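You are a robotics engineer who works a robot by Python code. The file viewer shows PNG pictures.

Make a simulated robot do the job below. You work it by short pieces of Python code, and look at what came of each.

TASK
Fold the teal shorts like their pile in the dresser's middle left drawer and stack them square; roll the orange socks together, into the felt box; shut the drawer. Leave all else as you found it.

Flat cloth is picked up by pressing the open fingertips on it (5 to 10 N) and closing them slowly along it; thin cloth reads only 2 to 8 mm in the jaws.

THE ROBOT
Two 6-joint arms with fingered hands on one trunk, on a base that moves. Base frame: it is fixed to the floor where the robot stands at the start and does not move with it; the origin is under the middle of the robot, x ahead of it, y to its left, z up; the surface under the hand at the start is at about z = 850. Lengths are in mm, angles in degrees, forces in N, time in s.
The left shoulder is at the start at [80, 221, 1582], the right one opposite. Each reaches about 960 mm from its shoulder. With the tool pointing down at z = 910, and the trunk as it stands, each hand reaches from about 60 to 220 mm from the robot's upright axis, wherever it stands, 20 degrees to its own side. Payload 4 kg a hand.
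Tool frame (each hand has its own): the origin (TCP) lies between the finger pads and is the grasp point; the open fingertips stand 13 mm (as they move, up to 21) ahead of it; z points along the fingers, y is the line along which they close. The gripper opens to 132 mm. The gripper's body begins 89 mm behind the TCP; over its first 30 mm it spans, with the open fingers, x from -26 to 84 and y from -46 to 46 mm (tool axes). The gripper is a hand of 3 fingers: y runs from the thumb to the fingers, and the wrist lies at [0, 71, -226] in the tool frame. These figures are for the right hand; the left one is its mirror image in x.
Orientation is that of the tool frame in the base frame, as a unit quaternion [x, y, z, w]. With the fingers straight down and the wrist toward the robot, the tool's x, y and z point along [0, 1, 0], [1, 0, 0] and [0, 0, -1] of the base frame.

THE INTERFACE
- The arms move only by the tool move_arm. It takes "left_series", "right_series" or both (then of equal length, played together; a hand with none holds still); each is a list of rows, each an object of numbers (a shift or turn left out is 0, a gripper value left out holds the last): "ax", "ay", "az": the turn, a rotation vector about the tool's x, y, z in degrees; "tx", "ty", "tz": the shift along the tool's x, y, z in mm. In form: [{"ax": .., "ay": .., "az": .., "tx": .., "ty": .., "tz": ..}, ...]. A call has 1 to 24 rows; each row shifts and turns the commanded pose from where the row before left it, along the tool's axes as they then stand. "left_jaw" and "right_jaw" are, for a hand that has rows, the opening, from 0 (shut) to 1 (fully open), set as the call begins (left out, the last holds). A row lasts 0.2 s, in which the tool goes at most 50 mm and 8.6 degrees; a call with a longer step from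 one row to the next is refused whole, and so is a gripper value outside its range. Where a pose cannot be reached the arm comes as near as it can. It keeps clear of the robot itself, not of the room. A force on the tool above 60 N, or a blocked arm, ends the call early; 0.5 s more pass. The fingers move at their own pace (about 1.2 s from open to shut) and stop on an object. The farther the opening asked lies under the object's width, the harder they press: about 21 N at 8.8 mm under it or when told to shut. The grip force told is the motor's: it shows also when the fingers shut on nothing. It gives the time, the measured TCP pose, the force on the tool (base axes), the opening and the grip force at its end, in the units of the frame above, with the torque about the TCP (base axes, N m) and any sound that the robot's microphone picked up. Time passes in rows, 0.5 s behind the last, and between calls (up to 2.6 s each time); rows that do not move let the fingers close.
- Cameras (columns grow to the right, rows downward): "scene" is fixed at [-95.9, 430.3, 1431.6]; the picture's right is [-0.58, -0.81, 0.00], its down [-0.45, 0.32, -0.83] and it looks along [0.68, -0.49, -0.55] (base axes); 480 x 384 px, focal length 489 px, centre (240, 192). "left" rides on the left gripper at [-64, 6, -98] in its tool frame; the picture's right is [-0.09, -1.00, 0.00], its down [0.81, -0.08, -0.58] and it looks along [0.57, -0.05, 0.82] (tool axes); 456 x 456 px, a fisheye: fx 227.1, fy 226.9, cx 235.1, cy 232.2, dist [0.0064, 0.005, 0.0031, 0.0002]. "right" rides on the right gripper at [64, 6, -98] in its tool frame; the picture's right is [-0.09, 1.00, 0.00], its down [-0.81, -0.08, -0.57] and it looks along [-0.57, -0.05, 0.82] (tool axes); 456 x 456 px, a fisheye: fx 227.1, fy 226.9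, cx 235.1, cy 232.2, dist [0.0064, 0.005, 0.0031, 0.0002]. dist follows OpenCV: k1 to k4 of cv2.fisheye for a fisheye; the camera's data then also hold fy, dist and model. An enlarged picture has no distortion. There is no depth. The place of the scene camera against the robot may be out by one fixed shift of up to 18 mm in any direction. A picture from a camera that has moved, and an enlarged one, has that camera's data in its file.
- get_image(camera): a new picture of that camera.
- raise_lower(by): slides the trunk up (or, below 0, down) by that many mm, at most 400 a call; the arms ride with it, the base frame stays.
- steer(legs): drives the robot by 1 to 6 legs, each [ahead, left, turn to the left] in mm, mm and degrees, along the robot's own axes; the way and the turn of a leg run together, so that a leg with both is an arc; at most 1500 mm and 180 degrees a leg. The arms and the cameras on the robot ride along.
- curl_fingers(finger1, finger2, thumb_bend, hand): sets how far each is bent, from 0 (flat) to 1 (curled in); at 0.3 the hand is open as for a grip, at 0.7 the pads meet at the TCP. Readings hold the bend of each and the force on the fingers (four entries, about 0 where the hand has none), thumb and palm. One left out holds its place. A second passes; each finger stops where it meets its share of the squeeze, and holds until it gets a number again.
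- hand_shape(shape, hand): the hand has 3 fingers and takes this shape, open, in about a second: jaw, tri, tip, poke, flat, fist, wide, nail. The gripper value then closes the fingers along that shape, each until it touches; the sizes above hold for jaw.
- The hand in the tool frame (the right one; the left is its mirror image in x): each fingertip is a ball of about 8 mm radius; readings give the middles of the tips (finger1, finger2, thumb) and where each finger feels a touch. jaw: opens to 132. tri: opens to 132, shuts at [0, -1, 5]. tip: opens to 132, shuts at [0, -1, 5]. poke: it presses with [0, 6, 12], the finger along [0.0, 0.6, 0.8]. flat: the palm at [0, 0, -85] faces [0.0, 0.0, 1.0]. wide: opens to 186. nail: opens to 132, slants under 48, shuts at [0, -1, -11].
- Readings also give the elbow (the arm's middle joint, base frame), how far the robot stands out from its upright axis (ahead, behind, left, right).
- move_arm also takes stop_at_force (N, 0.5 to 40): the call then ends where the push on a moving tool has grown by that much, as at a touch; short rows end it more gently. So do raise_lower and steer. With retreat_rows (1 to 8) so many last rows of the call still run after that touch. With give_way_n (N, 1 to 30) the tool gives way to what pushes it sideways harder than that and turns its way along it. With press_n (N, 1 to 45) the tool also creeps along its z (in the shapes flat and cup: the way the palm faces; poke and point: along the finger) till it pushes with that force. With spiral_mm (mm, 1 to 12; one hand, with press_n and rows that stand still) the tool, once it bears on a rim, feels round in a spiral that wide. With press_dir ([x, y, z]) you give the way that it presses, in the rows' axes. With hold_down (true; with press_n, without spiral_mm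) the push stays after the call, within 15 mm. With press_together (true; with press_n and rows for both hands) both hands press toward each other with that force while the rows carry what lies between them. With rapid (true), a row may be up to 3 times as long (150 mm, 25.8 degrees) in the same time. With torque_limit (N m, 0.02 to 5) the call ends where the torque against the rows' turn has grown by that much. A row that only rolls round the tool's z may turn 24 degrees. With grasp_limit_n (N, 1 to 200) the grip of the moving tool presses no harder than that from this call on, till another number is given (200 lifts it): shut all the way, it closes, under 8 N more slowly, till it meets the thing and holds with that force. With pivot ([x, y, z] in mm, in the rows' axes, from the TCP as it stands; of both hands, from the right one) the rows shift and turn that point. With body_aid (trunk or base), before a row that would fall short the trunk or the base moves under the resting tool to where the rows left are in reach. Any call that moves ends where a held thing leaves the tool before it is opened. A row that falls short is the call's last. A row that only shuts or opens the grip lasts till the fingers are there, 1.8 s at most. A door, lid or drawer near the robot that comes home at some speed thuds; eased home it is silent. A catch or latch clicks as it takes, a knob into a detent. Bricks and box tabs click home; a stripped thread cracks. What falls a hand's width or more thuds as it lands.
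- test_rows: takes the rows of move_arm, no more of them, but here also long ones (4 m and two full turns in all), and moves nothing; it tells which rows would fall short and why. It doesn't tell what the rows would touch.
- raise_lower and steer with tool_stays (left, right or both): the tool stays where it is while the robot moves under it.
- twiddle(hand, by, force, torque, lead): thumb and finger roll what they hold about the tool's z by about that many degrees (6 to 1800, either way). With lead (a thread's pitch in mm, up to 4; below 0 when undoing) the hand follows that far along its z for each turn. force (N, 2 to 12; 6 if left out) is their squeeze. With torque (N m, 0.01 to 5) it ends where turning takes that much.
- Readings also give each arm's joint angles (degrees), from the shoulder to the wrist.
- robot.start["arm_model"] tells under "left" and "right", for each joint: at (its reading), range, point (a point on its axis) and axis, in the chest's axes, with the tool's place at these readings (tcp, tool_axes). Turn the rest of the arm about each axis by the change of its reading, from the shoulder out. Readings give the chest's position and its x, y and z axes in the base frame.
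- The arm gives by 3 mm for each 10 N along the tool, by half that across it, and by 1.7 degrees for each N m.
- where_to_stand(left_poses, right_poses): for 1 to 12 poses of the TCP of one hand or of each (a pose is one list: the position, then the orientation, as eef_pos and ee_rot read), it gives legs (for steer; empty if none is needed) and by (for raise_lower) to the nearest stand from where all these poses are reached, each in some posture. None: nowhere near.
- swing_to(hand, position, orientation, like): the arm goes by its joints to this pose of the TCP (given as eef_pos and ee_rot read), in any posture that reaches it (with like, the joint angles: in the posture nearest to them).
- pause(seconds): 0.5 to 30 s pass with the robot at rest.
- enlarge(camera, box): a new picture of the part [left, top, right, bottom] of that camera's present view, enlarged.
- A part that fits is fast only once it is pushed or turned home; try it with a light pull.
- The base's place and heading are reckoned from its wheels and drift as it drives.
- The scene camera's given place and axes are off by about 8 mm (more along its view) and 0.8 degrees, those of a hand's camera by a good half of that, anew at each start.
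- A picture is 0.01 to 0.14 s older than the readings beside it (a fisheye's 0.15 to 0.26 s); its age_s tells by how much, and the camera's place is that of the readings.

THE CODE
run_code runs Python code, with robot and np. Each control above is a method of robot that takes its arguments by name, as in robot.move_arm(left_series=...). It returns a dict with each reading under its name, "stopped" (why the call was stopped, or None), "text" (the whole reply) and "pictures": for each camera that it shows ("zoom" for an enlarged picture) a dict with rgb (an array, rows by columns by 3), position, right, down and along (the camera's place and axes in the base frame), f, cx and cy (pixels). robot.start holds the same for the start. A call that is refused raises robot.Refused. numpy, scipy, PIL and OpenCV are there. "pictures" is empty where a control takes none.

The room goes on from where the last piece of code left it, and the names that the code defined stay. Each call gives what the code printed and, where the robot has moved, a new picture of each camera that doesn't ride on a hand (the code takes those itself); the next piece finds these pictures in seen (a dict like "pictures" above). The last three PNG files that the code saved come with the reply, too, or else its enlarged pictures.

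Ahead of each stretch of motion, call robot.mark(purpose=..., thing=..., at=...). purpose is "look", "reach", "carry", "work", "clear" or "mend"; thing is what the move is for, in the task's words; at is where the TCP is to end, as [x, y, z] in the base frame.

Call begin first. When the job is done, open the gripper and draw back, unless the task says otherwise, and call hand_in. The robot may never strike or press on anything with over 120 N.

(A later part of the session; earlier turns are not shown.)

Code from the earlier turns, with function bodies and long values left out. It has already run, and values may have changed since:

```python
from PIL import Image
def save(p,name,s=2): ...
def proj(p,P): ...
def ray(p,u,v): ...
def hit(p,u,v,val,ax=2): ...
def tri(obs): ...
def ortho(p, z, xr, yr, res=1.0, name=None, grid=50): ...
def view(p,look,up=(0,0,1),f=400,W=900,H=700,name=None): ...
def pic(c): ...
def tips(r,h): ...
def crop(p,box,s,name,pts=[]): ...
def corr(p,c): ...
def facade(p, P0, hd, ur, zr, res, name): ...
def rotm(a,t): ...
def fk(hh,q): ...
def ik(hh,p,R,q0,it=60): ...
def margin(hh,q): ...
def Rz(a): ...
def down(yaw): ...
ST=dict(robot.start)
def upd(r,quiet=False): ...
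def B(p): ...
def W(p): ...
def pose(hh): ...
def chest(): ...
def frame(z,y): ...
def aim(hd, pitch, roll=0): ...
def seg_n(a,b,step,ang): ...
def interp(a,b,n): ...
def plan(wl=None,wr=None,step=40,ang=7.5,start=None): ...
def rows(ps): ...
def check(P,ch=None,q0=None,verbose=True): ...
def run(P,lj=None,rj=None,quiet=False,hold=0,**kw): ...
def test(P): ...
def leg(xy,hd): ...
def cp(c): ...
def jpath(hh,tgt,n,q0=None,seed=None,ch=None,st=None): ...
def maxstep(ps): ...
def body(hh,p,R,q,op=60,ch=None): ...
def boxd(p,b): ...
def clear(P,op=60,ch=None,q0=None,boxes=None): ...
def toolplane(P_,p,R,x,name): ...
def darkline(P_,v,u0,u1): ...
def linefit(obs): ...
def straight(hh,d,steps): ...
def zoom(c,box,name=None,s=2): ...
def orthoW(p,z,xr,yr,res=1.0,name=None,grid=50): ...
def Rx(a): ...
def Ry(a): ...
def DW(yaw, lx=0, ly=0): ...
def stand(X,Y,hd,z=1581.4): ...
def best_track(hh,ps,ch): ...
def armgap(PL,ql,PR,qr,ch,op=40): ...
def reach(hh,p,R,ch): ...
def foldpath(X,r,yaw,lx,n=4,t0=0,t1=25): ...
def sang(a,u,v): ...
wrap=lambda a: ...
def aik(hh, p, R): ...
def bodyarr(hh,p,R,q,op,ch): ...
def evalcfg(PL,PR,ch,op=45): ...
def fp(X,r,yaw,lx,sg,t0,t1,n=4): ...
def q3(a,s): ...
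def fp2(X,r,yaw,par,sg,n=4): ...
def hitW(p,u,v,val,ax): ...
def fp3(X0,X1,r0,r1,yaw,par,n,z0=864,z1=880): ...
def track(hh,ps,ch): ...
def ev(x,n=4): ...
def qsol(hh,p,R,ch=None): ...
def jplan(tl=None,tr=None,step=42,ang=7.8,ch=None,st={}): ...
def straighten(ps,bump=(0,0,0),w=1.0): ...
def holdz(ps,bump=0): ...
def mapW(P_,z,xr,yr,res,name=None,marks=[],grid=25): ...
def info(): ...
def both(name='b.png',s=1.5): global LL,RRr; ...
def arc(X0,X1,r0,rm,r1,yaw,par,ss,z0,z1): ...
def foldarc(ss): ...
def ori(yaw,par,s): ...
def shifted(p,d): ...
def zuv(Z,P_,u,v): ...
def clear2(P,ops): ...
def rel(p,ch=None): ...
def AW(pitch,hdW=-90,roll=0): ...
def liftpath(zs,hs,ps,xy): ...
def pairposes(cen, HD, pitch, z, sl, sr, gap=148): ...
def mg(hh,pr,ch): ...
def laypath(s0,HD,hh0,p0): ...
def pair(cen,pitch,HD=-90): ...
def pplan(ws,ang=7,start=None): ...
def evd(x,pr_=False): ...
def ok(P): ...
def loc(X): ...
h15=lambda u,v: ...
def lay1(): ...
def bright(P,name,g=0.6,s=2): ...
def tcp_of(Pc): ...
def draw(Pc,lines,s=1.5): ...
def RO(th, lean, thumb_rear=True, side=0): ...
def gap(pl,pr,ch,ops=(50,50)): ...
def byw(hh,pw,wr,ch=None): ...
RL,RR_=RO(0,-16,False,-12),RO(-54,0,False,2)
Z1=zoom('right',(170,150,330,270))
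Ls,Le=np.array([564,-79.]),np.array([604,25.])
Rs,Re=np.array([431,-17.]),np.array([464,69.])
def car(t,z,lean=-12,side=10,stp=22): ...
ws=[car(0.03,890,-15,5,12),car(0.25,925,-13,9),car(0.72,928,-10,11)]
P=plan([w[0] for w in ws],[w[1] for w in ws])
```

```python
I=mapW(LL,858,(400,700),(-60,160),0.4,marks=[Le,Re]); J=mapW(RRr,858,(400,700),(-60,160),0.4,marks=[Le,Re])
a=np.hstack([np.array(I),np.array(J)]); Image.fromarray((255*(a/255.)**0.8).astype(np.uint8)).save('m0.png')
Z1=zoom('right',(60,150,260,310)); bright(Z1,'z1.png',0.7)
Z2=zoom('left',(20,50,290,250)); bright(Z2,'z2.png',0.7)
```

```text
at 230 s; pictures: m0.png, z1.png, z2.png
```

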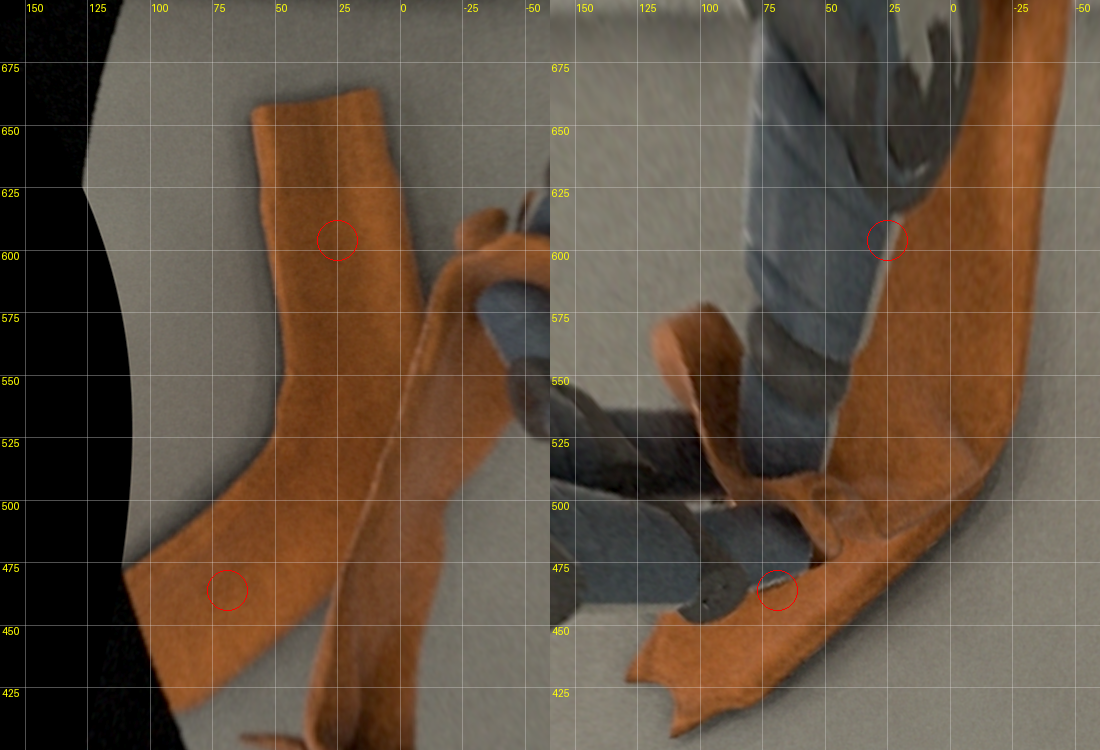

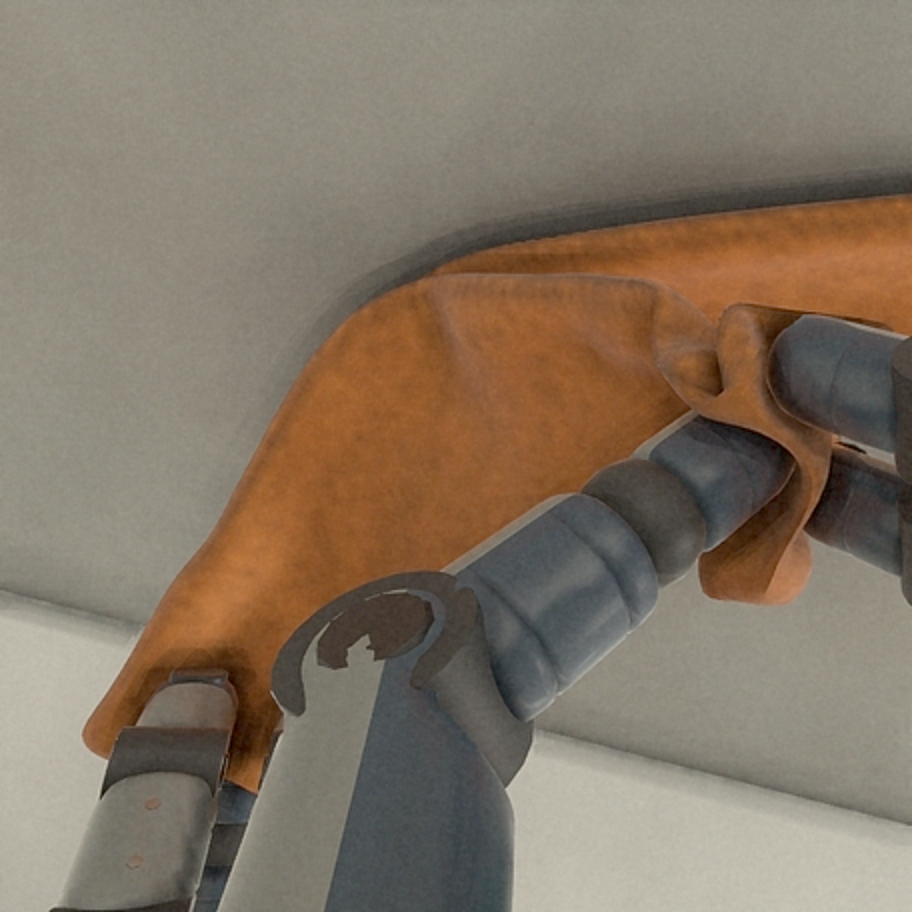

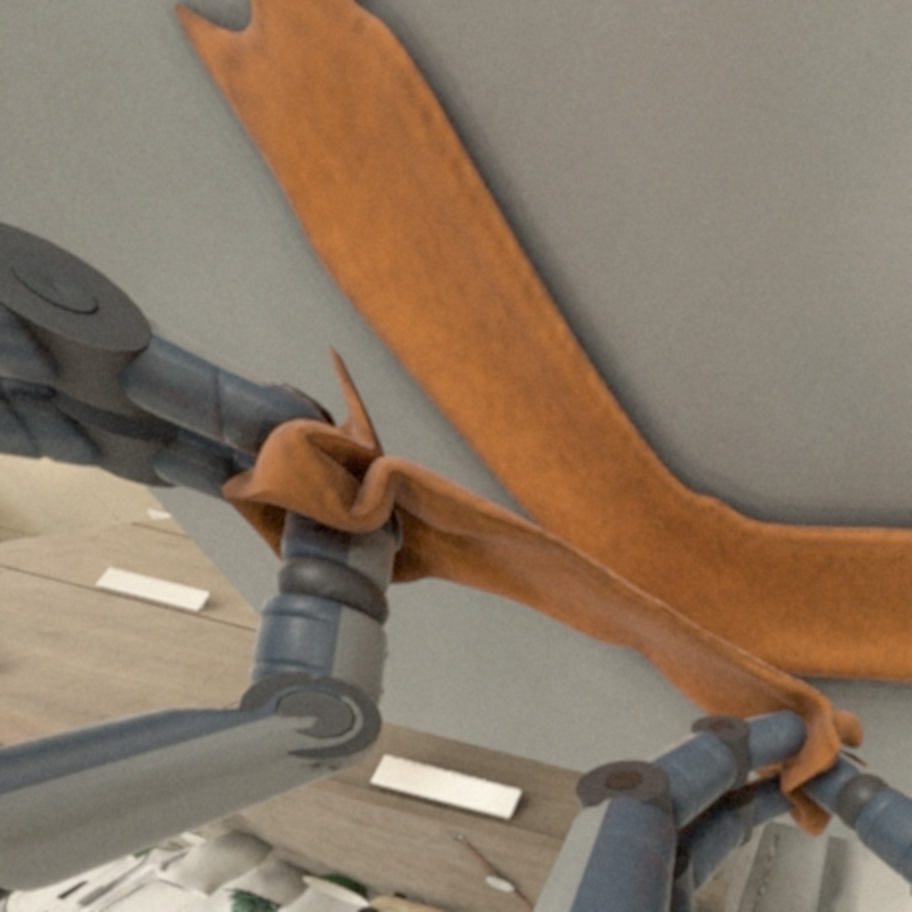

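```python
X,e=tri([(Z1,215,139),(Z2,311,322.5)]); print(W(X).round(),e)
print([hitW(Z1,165,170,z,2).round() for z in (860,875,890)])
print([hitW(Z2,345,350,z,2).round() for z in (860,875,890)])
```

```text
[499. -12. 871.] [2.0323008794426634, 2.0323008794427184]
[array([539., -28., 860.]), array([523., -25., 875.]), array([508., -23., 890.])]
[array([525., -38., 860.]), array([532., -27., 875.]), array([538., -15., 890.])]
at 230 s; pictures: none, as the robot has not moved
```

```python
ws=[car(0.78,915,-10,10,10),car(0.93,896,-9,8,10),car(1.0,880,-8,6,9),car(1.0,871,-8,5,6)]
P=plan([w[0] for w in ws],[w[1] for w in ws])
check(P); clear(P,op=8)
d1=np.array([np.cos(np.radians(7.8)),np.sin(np.radians(7.8))]); d2=np.array([np.cos(np.radians(-47)),np.sin(np.radians(-47))])
P2=plan([(B([*(Le+20*d1),870]),RO(7.8,0,False,-6),4.2)],[(B([*(Re-21*d2),870]),RO(-47,0,False,4),4.2)],start={k:v[-1] for k,v in P.items()})
clear(P2,op=46); print(len(P2['left']))
if ok(P):
    robot.mark(purpose='carry',thing='orange socks',at=B((464,69,871)).round().tolist())
    r=run(P); both('b.png'); ZS=zoom('scene',(190,140,330,260)); save(ZS,'z3.png',2)
```

```text
left rows 9 err 0.1 margin 29 jump 1 end q [  -2.    26.     0.    80.1  -21.8  -79.9 -118.3] min|j6| 80
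  right rows 9 err 0.1 margin 28 jump 2 end q [ -39.    23.3    0.    83.7  -20.1  -72.  -141.6] min|j6| 72
  left {'wall': (35, 7, 6), 'picture': (118, 0, 9), 'table': (6, 9, 1)}
  right {'wall': (195, 9, 6), 'picture': (271, 0, 9), 'table': (6, 9, 0)}
  arms (-8, 9, 10, 9)
  left {'wall': (14, 6, 5), 'picture': (165, 0, 9), 'table': (4, 0, 2)}
  right {'wall': (192, 0, 5), 'picture': (276, 0, 9), 'table': (5, 4, 0)}
  arms (-32, 6, 11, 9)
7
t 232.1 stopped None base [78.6, 405.4, -59.7] chest [79.8, 397.0, 1361.2]
  left W [604.2  25.3 871.6] F [5.2, 3.0, 0.1] open 0.0 grip 21.3 q [-2.1, 25.4, 0.0, 81.5, -21.9, -80.6, -118.3]
  right W [464.1  69.3 870.5] F [2.8, 4.5, -2.4] open 0.0 grip 21.4 q [-39.3, 22.7, 0.0, 84.8, -20.4, -72.3, -141.4]
at 232 s; pictures: scene, b.png, z3.png
```

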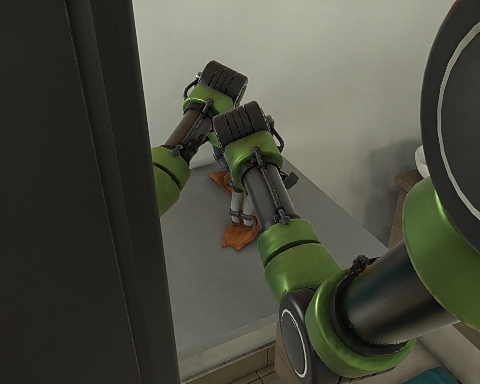

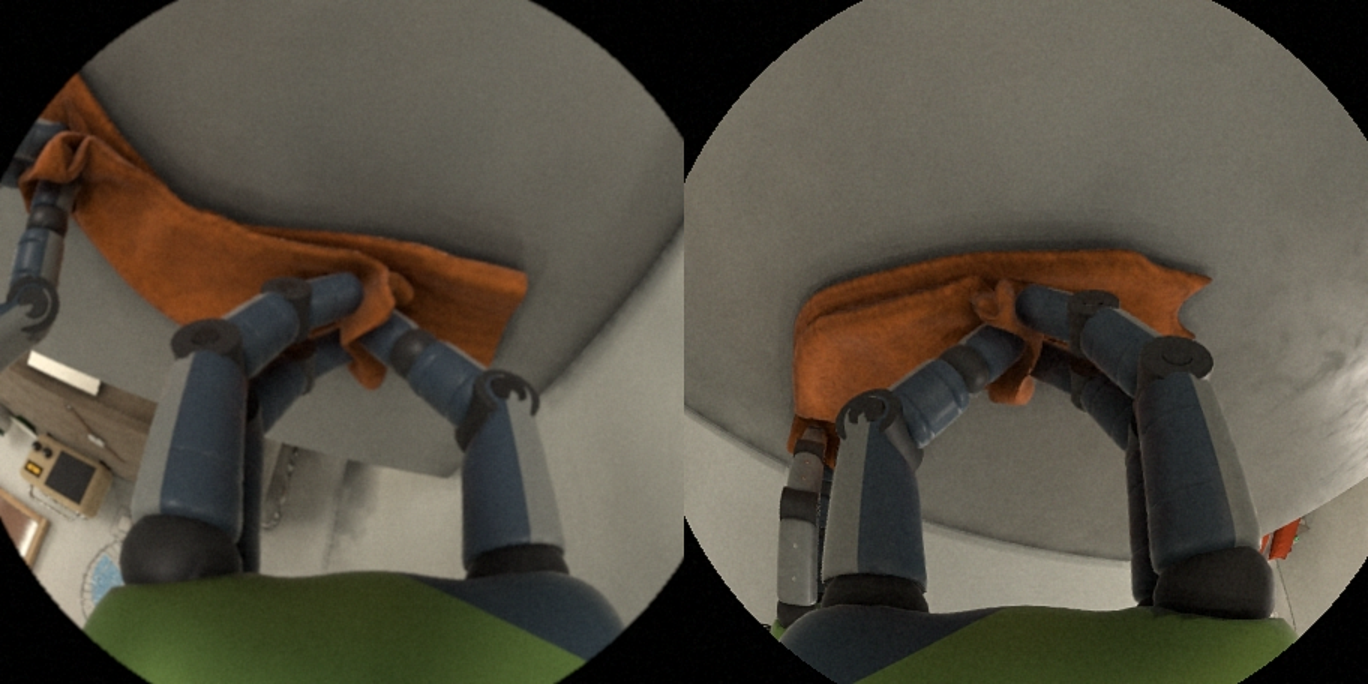

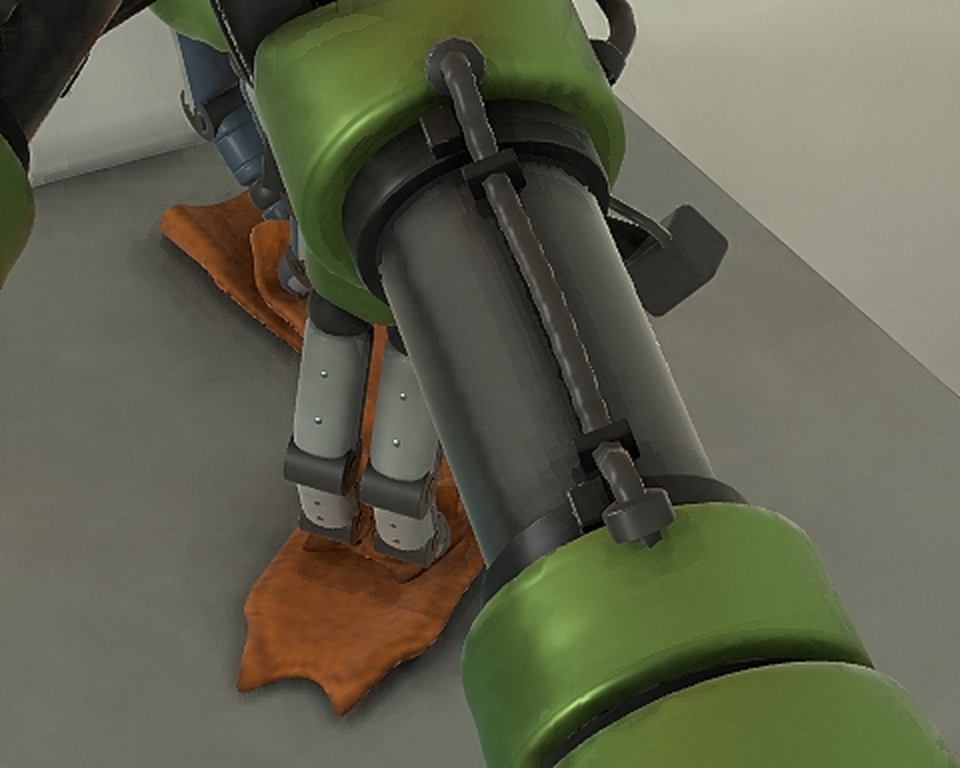

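```python
ch=chest()
for pos,th,sd in [((540,240,900),-15,-35),((540,240,900),-15,-20),((560,230,900),-20,-25),((540,240,910),-25,-35),((560,220,905),-25,-20)]:
    v=(B(pos),RO(th,0,False,sd)); m_,q_=mg('left',v,ch)
    print(pos,th,sd,round(m_),q_,[round(gap(v,(B((440,90,885)),RO(-50,l,False)),ch,(100,50))) for l in (-40,0,30,62)],W(v[0]+v[1]@[-64,6,-98]).round())
```

```text
(540, 240, 900) -15 -35 11 [  28.8  -10.4    0.   123.4   23.7  -67.5 -161. ] [115, 105, 96, 76] [562. 346. 944.]
(540, 240, 900) -15 -20 15 [  19.2   -7.4    0.   125.4    4.8  -74.3 -156.6] [115, 88, 64, 76] [558. 332. 970.]
(560, 230, 900) -20 -25 9 [  23.8   -4.     0.   120.7   15.5  -73.2 -163.4] [119, 113, 81, 84] [588. 325. 962.]
(540, 240, 910) -25 -35 2 [  31.1   -6.4    0.   121.4   31.9  -74.4 -170.5] [125, 112, 101, 81] [580. 341. 954.]
(560, 220, 905) -25 -20 5 [  20.4   -1.3    0.   120.1   12.7  -76.6 -166.6] [116, 97, 68, 76] [594. 307. 975.]
at 232 s; pictures: none, as the robot has not moved
```

```python
P=plan([(B([*(Le+19*d1),873]),RO(7.8,-7,False,-8),4.2),(B([*(Le+19*d1+[-2,4]),895]),RO(7.8,-7,False,-12),12)])
clear(P,op=46)
VIEW=(B((545,235,902)),RO(-10,0,False,-30))
P2=plan([(B((595,110,925)),RO(2,-6,False,-18),36),VIEW+(30,)],[(B([*(Re-13*d2),870]),RO(-47,0,False,4),36),(B([*(Re-21*d2),870]),RO(-47,0,False,0),30)],start={'left':P['left'][-1]})
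q=check(P); check(P2,q0={'left':q['left'],'right':ST['right_joint angles']}); clear(P2,op=60); print(len(P2['left']))
if ok(P):
    robot.mark(purpose='clear',thing='orange socks',at=VIEW[0].round().tolist())
    r=run(P,lj=46/132)
    P2=plan([(B((595,110,925)),RO(2,-6,False,-18),36),VIEW+(30,)],[(B([*(Re-13*d2),870]),RO(-47,0,False,4),36),(B([*(Re-21*d2),870]),RO(-47,0,False,0),30)])
    if ok(P2): r=run(P2,lj=100/132,rj=46/132)
    both('b.png'); ZS=zoom('scene',(190,140,330,260)); save(ZS,'z3.png',2)
```

```text
left {'wall': (9, 5, 5), 'picture': (139, 7, 9), 'table': (4, 0, 2)}
  arms (-12, 5, 11, 9)
  left rows 7 err 0.1 margin 33 jump 4 end q [  -0.5   27.3    0.    81.8  -21.9  -81.8 -120.6] min|j6| 80
  left rows 8 err 0.0 margin 20 jump 9 end q [  23.7   -9.7    0.   125.    11.9  -68.3 -152.5] min|j6| 68
  right rows 8 err 0.0 margin 31 jump 1 end q [ -42.1   22.6    0.    84.7  -24.9  -75.8 -141.2] min|j6| 72
  left {'wall': (8, 0, 5), 'picture': (136, 2, 9), 'table': (27, 0, 2)}
  right {'wall': (190, 0, 5), 'picture': (276, 8, 9), 'table': (5, 0, 0)}
  arms (-3, 0, 11, 9)
9
t 234.2 stopped None base [78.6, 405.4, -59.7] chest [80.0, 396.7, 1361.1]
  left W [619.9  32.3 893.8] F [5.1, 3.5, -1.3] open 46.7 grip 0.1 q [-0.8, 26.7, 0.0, 83.1, -22.2, -82.7, -120.8]
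  right W [464.4  69.1 870.5] F [2.5, 4.0, -2.5] open 0.0 grip 20.9 q [-39.2, 22.7, 0.0, 84.8, -20.3, -72.4, -141.4]
t 237.2 stopped None base [78.6, 405.4, -59.7] chest [79.6, 398.1, 1361.1]
  left W [544.1 234.1 901.2] F [4.7, 3.0, -1.6] open 100.3 grip 0.0 q [23.6, -10.4, 0.0, 125.7, 11.9, -68.0, -152.3]
  right W [449.1  84.7 869.9] F [2.9, 4.7, -2.3] open 46.9 grip 0.1 q [-42.4, 22.2, 0.0, 85.7, -25.1, -76.4, -141.3]
at 237 s; pictures: scene, b.png, z3.png
```

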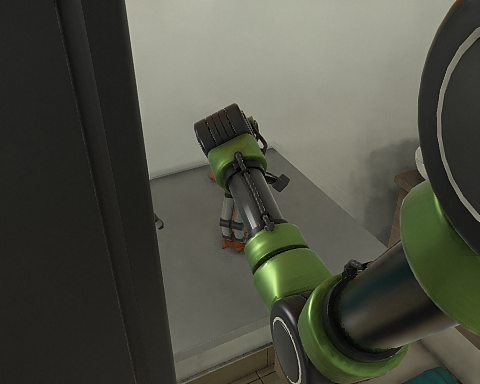

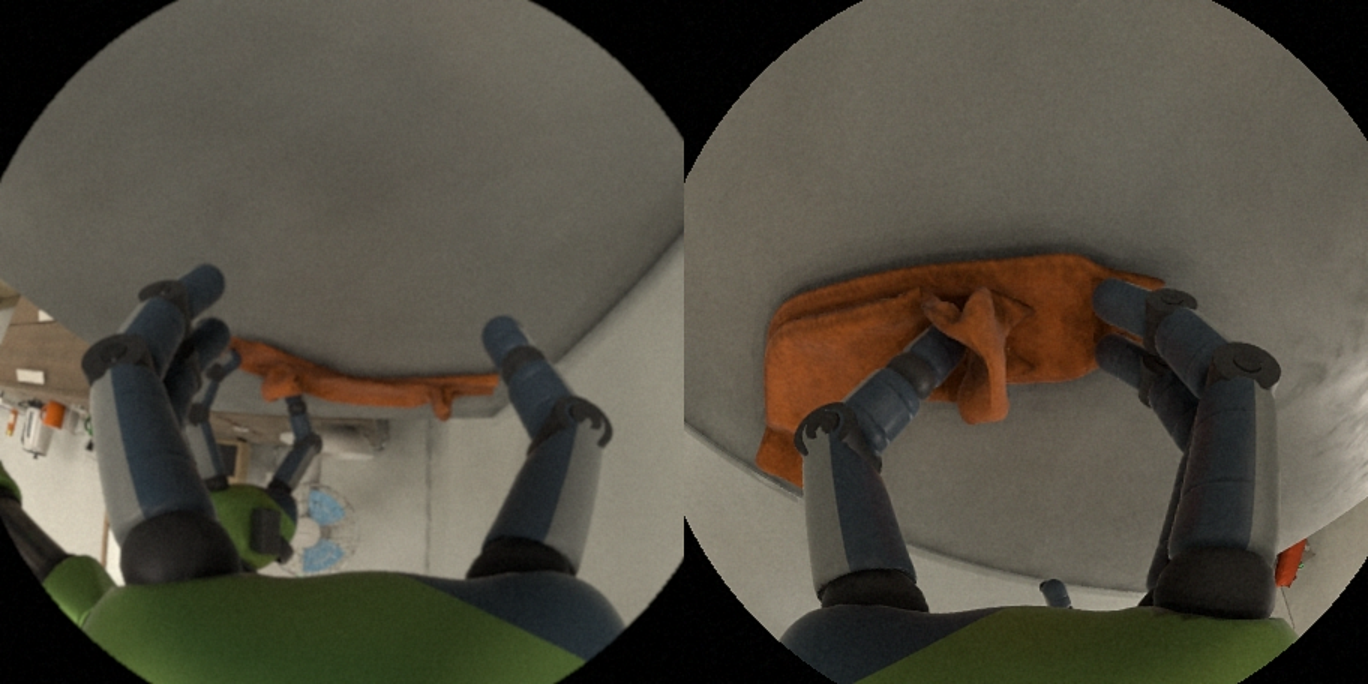

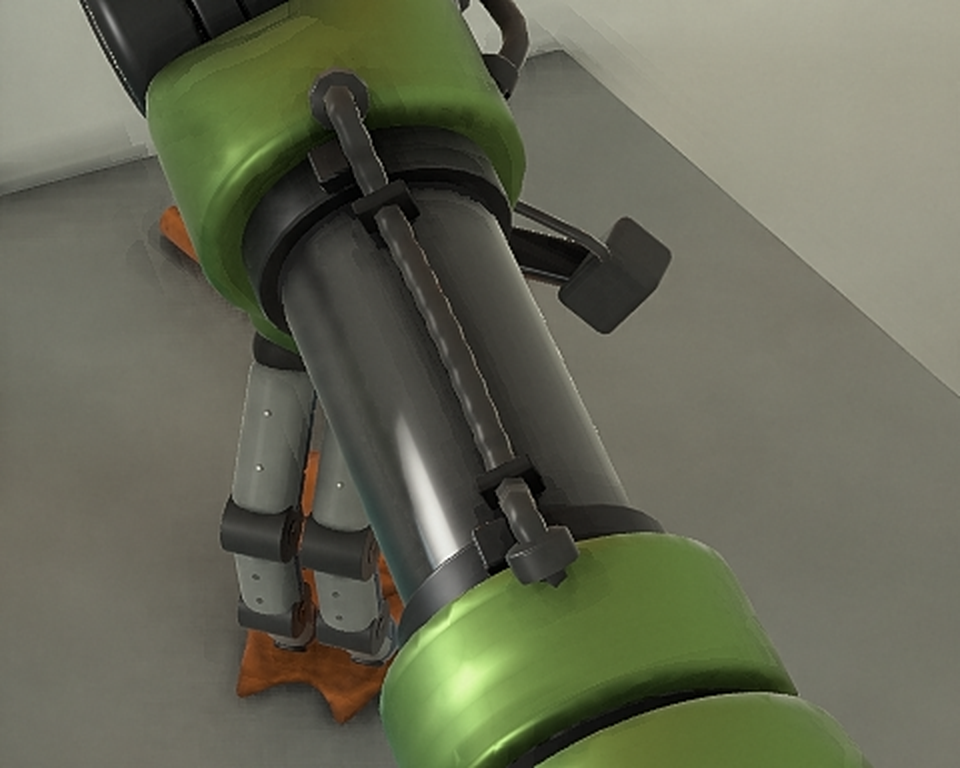

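```python
def side(pw,half=42,name='z1.png',cam='left',g=0.7):
    Pc=cp(cam); u,v=proj(Pc,B(pw)); Z=zoom(cam,(max(0,u-half),max(0,v-half),min(456,u+half),min(456,v+half)))
    a_=(255*(Z['rgb']/255.)**g).astype(np.uint8); I=Image.fromarray(a_).resize((912,912),Image.BICUBIC)
    up=np.array([Z['right'][2],Z['down'][2]]); ang=np.degrees(np.arctan2(up[0],-up[1]))
    I.rotate(ang,Image.BICUBIC).save(name); return Z
Z1=side((455,80,870),42,'z1.png'); Z2=side((610,25,870),42,'z2.png')
Z3=zoom('right',(140,150,330,300)); bright(Z3,'z3.png',0.7)
```

```text
at 237 s; pictures: z1.png, z2.png, z3.png
```

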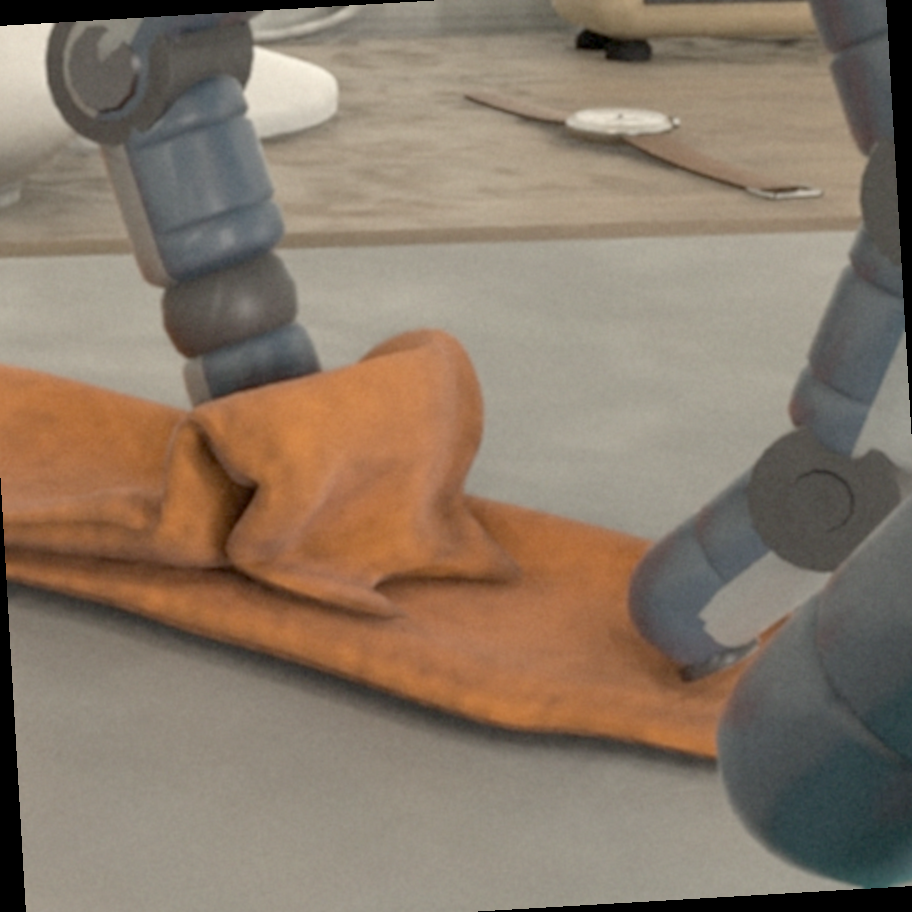

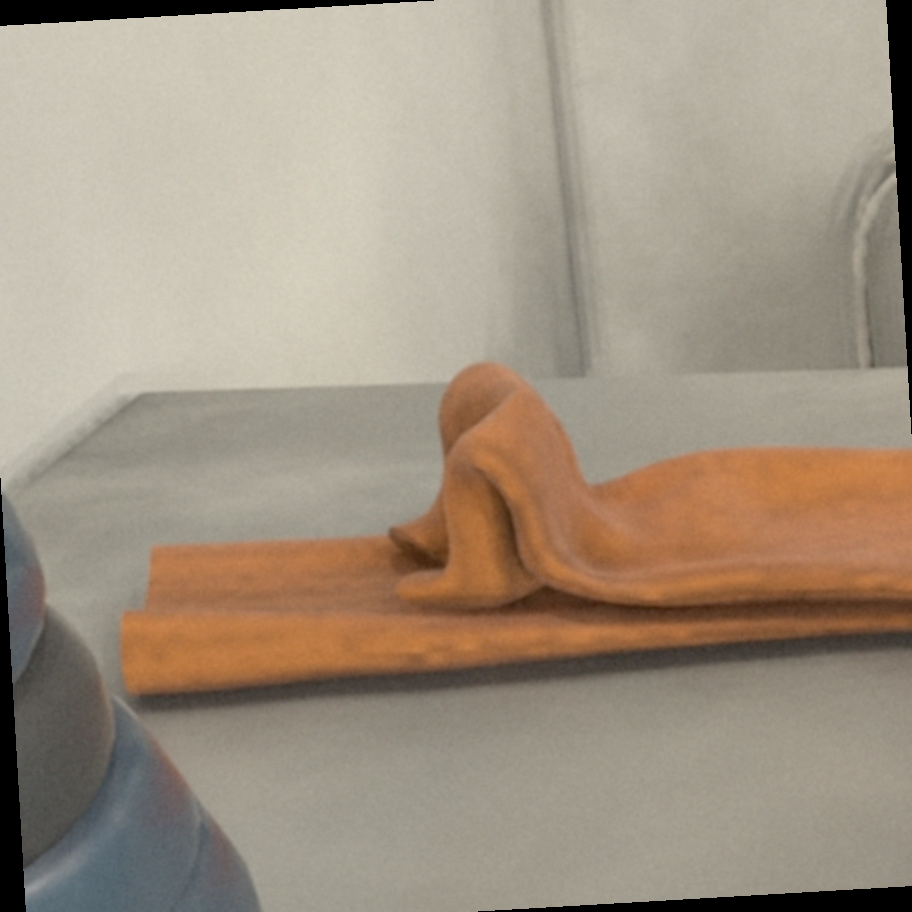

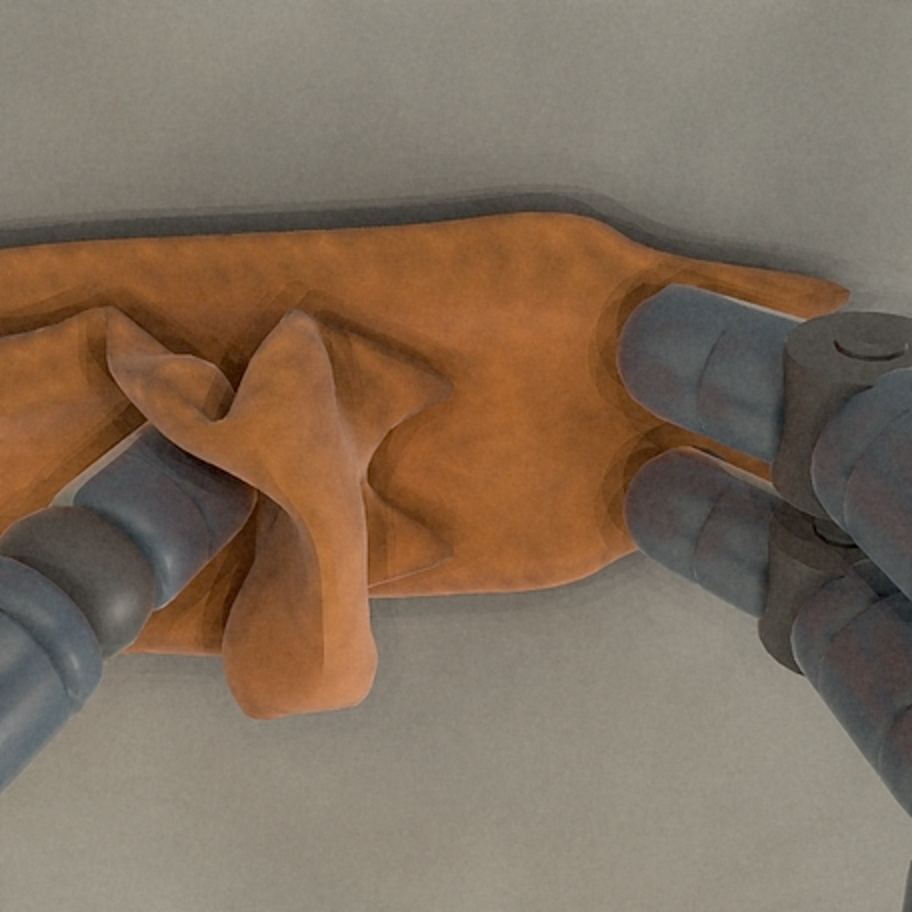

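```python
robot.mark(purpose='work',thing='orange socks',at=B((458,75,866)).round().tolist())
r=upd(robot.move_arm(right_series=[{'tx':0}]*3,press_n=4.5),True)
r=upd(robot.move_arm(right_series=[{'ty':-2.8}]*5+[{'tx':0}]*4,right_jaw=0,press_n=4.5,grasp_limit_n=12))
print(ST['right_fingertips'])
Z1=side((455,80,870),42,'z1.png')
Z3=zoom('right',(140,150,330,300)); bright(Z3,'z3.png',0.7)
```

```text
t 240.9 stopped None base [78.6, 405.4, -59.7] chest [78.6, 399.2, 1361.2]
  left W [543.7 235.  901.7] F [4.8, 3.0, -0.9] open 100.3 grip 0.1 q [23.6, -10.3, 0.0, 125.6, 11.9, -68.0, -152.4]
  right W [459.2  74.7 867.2] F [1.3, 6.1, 4.8] open 0.0 grip 9.3 q [-41.4, 23.8, 0.0, 82.5, -24.8, -74.4, -141.4]
[[12.3, 4.9, 6.6], [-11.4, 4.0, 6.8], [-0.1, -15.6, 4.2]]
at 242 s; pictures: scene, z1.png, z3.png
```

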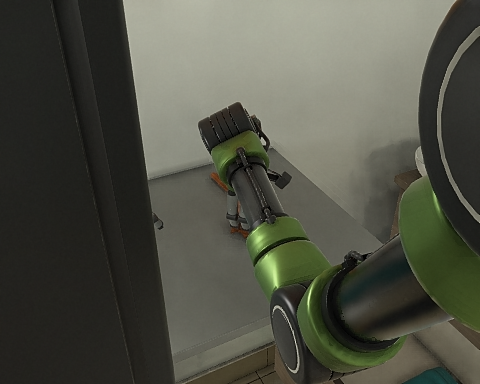

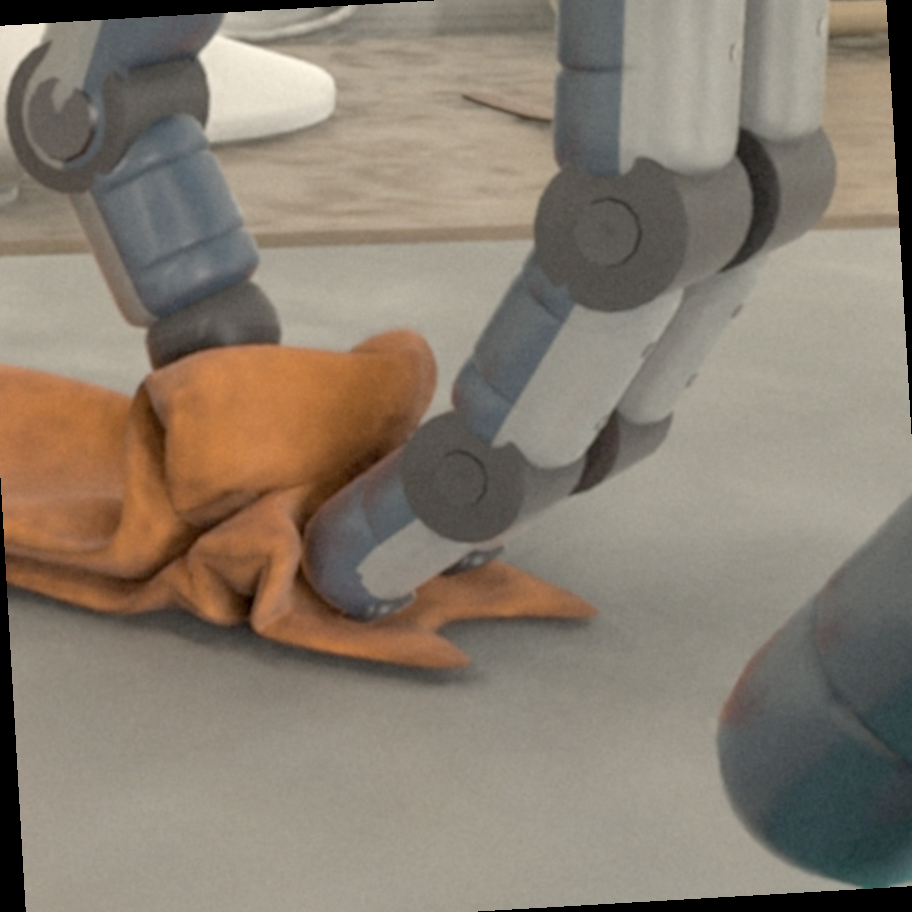

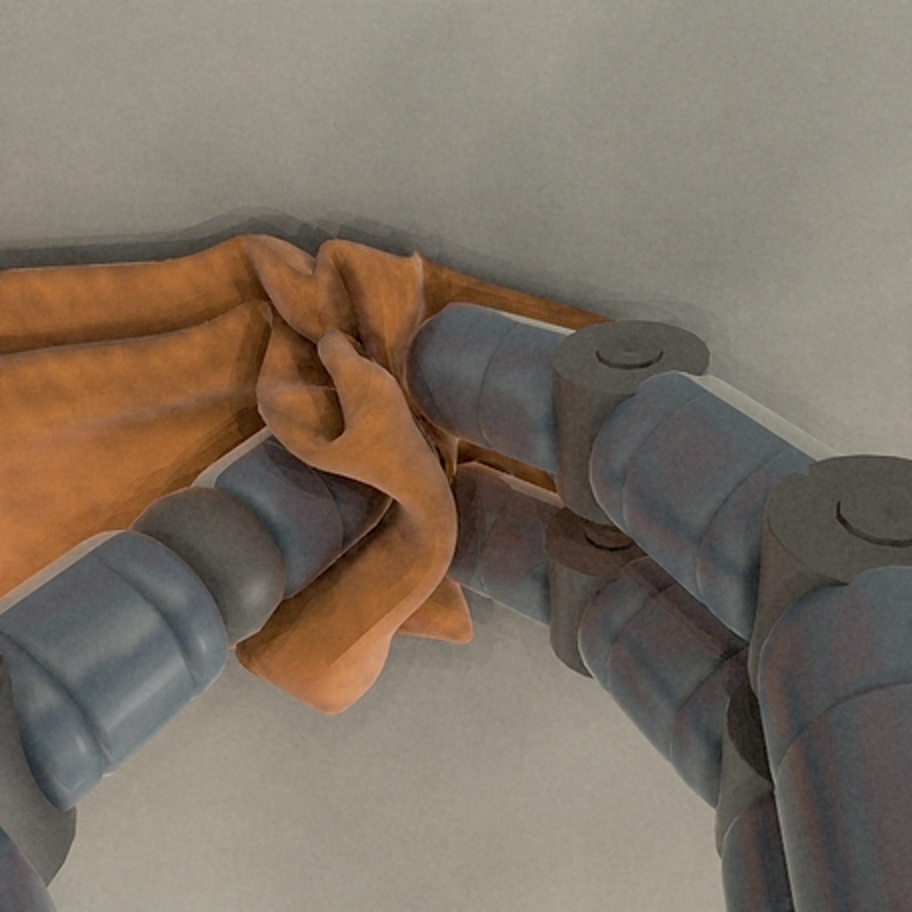

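```python
def hd2(th): return np.array([np.cos(np.radians(th)),np.sin(np.radians(th))])
def lowest(hh,p,R,op):
    pts=[((12,op/2+8,5),8),((-12,op/2+8,5),8),((0,-op/2-9,4),8),((12,27+op*.38,-15),10),((-12,27+op*.38,-15),10),((12,38+op*.22,-44),13),((-12,38+op*.22,-44),13),((0,-27-op*.38,-15),10),((0,-38-op*.22,-44),13)]
    return min((p+R@np.array(a_,float))[2]-r_ for a_,r_ in pts)-850
c0=W(pose('right')[0])[:2]; th=-47; d=hd2(th)
P=plan(None,[(B([*(c0-3*d),882]),RO(th,8,False),12),(B([*(c0-14*d),890]),RO(th,30,False),20),(B([*(c0-34*d),884]),RO(th,58,False),20)],ang=7.5)
check(P); clear(P,op=8); print([round(lowest('right',*x,6)) for x in P['right']])
if ok(P):
    robot.mark(purpose='work',thing='orange socks',at=P['right'][-1][0].round().tolist())
    r=run(P,rj=0,grasp_limit_n=200); print(ST['right_fingertips'])
    Z1=side((450,88,875),46,'z1.png')
    Z3=zoom('right',(100,130,330,320)); bright(Z3,'z3.png',0.7)
```

```text
right rows 9 err 0.0 margin 32 jump 12 end q [ -58.6    2.8    0.    86.  -100.3  -56.5  -83.2] min|j6| 54
  right {'wall': (193, 0, 6), 'picture': (271, 0, 9), 'table': (3, 0, 0)}
  arms (80, 8, 11, 9)
[4, 11, 18, 19, 20, 22, 20, 17, 12, 7]
t 244.0 stopped None base [78.6, 405.4, -59.7] chest [78.9, 398.6, 1361.1]
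  left W [544.2 234.5 901.4] F [4.8, 2.9, -1.2] open 100.3 grip 0.1 q [23.6, -10.3, 0.0, 125.6, 11.9, -68.1, -152.3]
  right W [436.1  99.3 880.2] F [3.4, 3.8, -0.6] open 2.8 grip 20.8 q [-58.9, 2.2, 0.0, 86.4, -100.3, -56.5, -83.1]
[[11.9, 3.6, 4.8], [-12.0, 2.9, 5.6], [-0.1, -13.3, 2.9]]
at 244 s; pictures: scene, z1.png, z3.png
```

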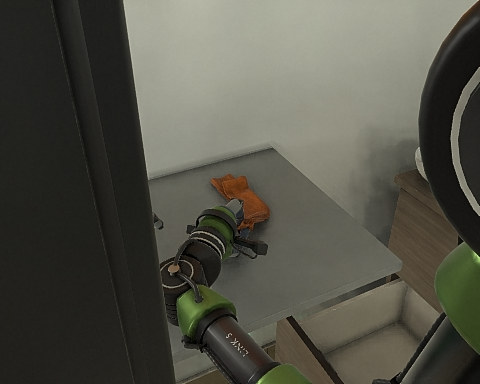

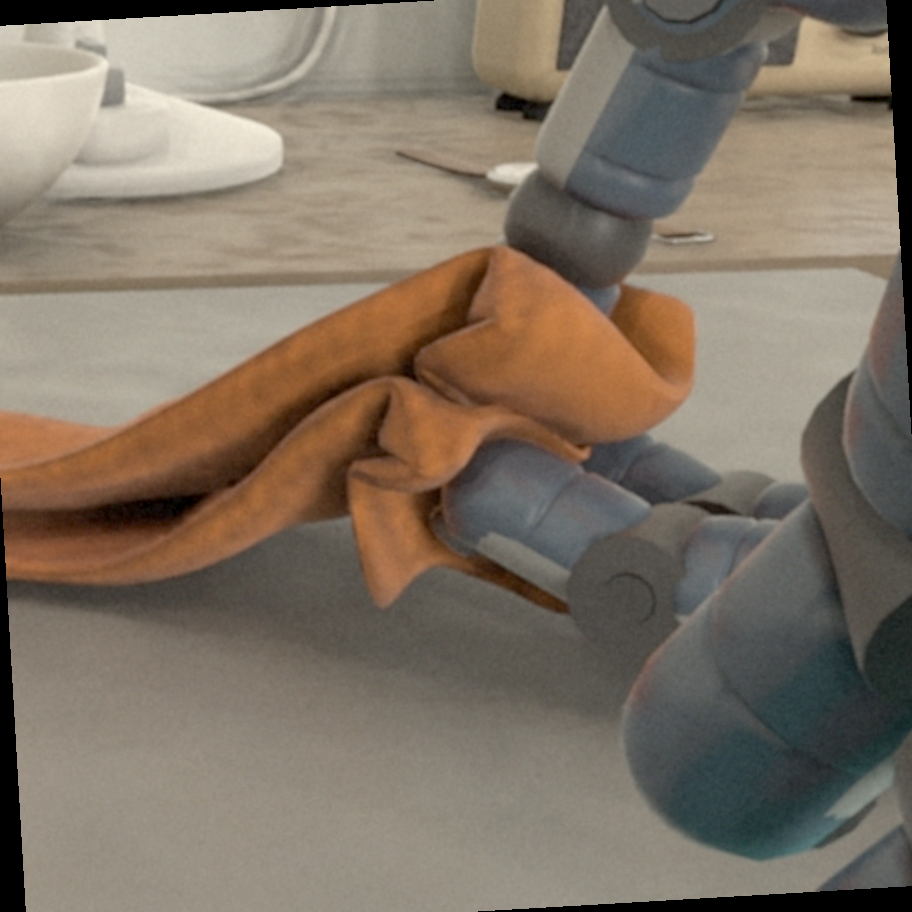

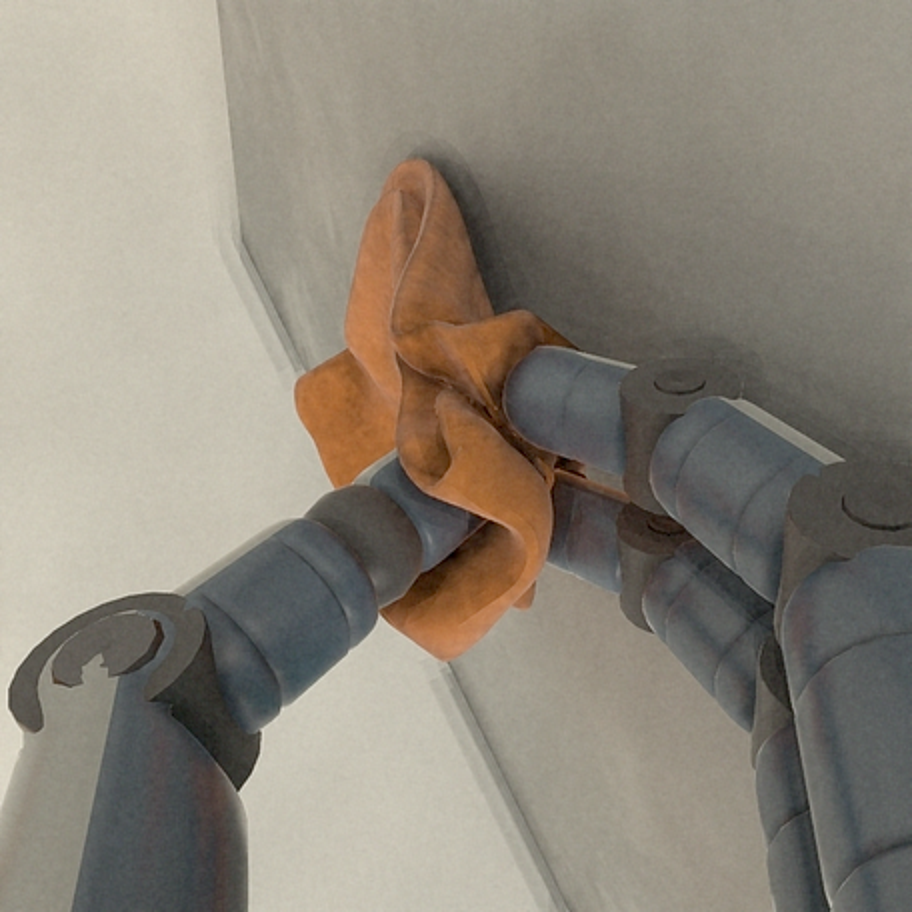

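```python
c0=W(pose('right')[0])[:2]
P=plan(None,[(B([*(c0-2*d),889]),RO(th,57,False),5),(B([*(c0-22*d),894]),RO(th,52,False),10),(B([*(c0-28*d),904]),RO(th,30,False),20),(B([*(c0-8*d),912]),RO(th,-12,False),20)],ang=8)
check(P); clear(P,op=46); print([round(lowest('right',*x,min(46,6+10*i))) for i,x in enumerate(P['right'])])
if ok(P):
    robot.mark(purpose='work',thing='orange socks',at=P['right'][-1][0].round().tolist())
    r=run(P,rj=44/132)
    Z1=side((450,88,875),46,'z1.png')
    Z3=zoom('right',(100,100,330,320)); bright(Z3,'z3.png',0.7)
```

```text
right rows 14 err 0.1 margin 24 jump 12 end q [ -40.7   27.2    0.    86.2  -16.7  -90.8 -145.6] min|j6| 56
  right {'wall': (205, 14, 6), 'picture': (237, 14, 9), 'table': (-8, 0, 0)}
  arms (62, 6, 11, 9)
[3, 5, 6, 6, 5, 8, 14, 20, 26, 31, 35, 40, 45, 46, 43]
t 247.4 stopped None base [78.6, 405.4, -59.7] chest [79.7, 398.0, 1361.1]
  left W [544.1 234.6 901.4] F [4.5, 2.8, -1.1] open 100.3 grip 0.0 q [23.7, -10.4, 0.0, 125.7, 11.9, -68.1, -152.4]
  right W [430.1 105.7 911.7] F [2.7, 4.7, -2.9] open 44.2 grip 0.1 q [-41.0, 26.5, 0.0, 87.8, -17.2, -91.4, -145.2]
at 247 s; pictures: scene, z1.png, z3.png
```

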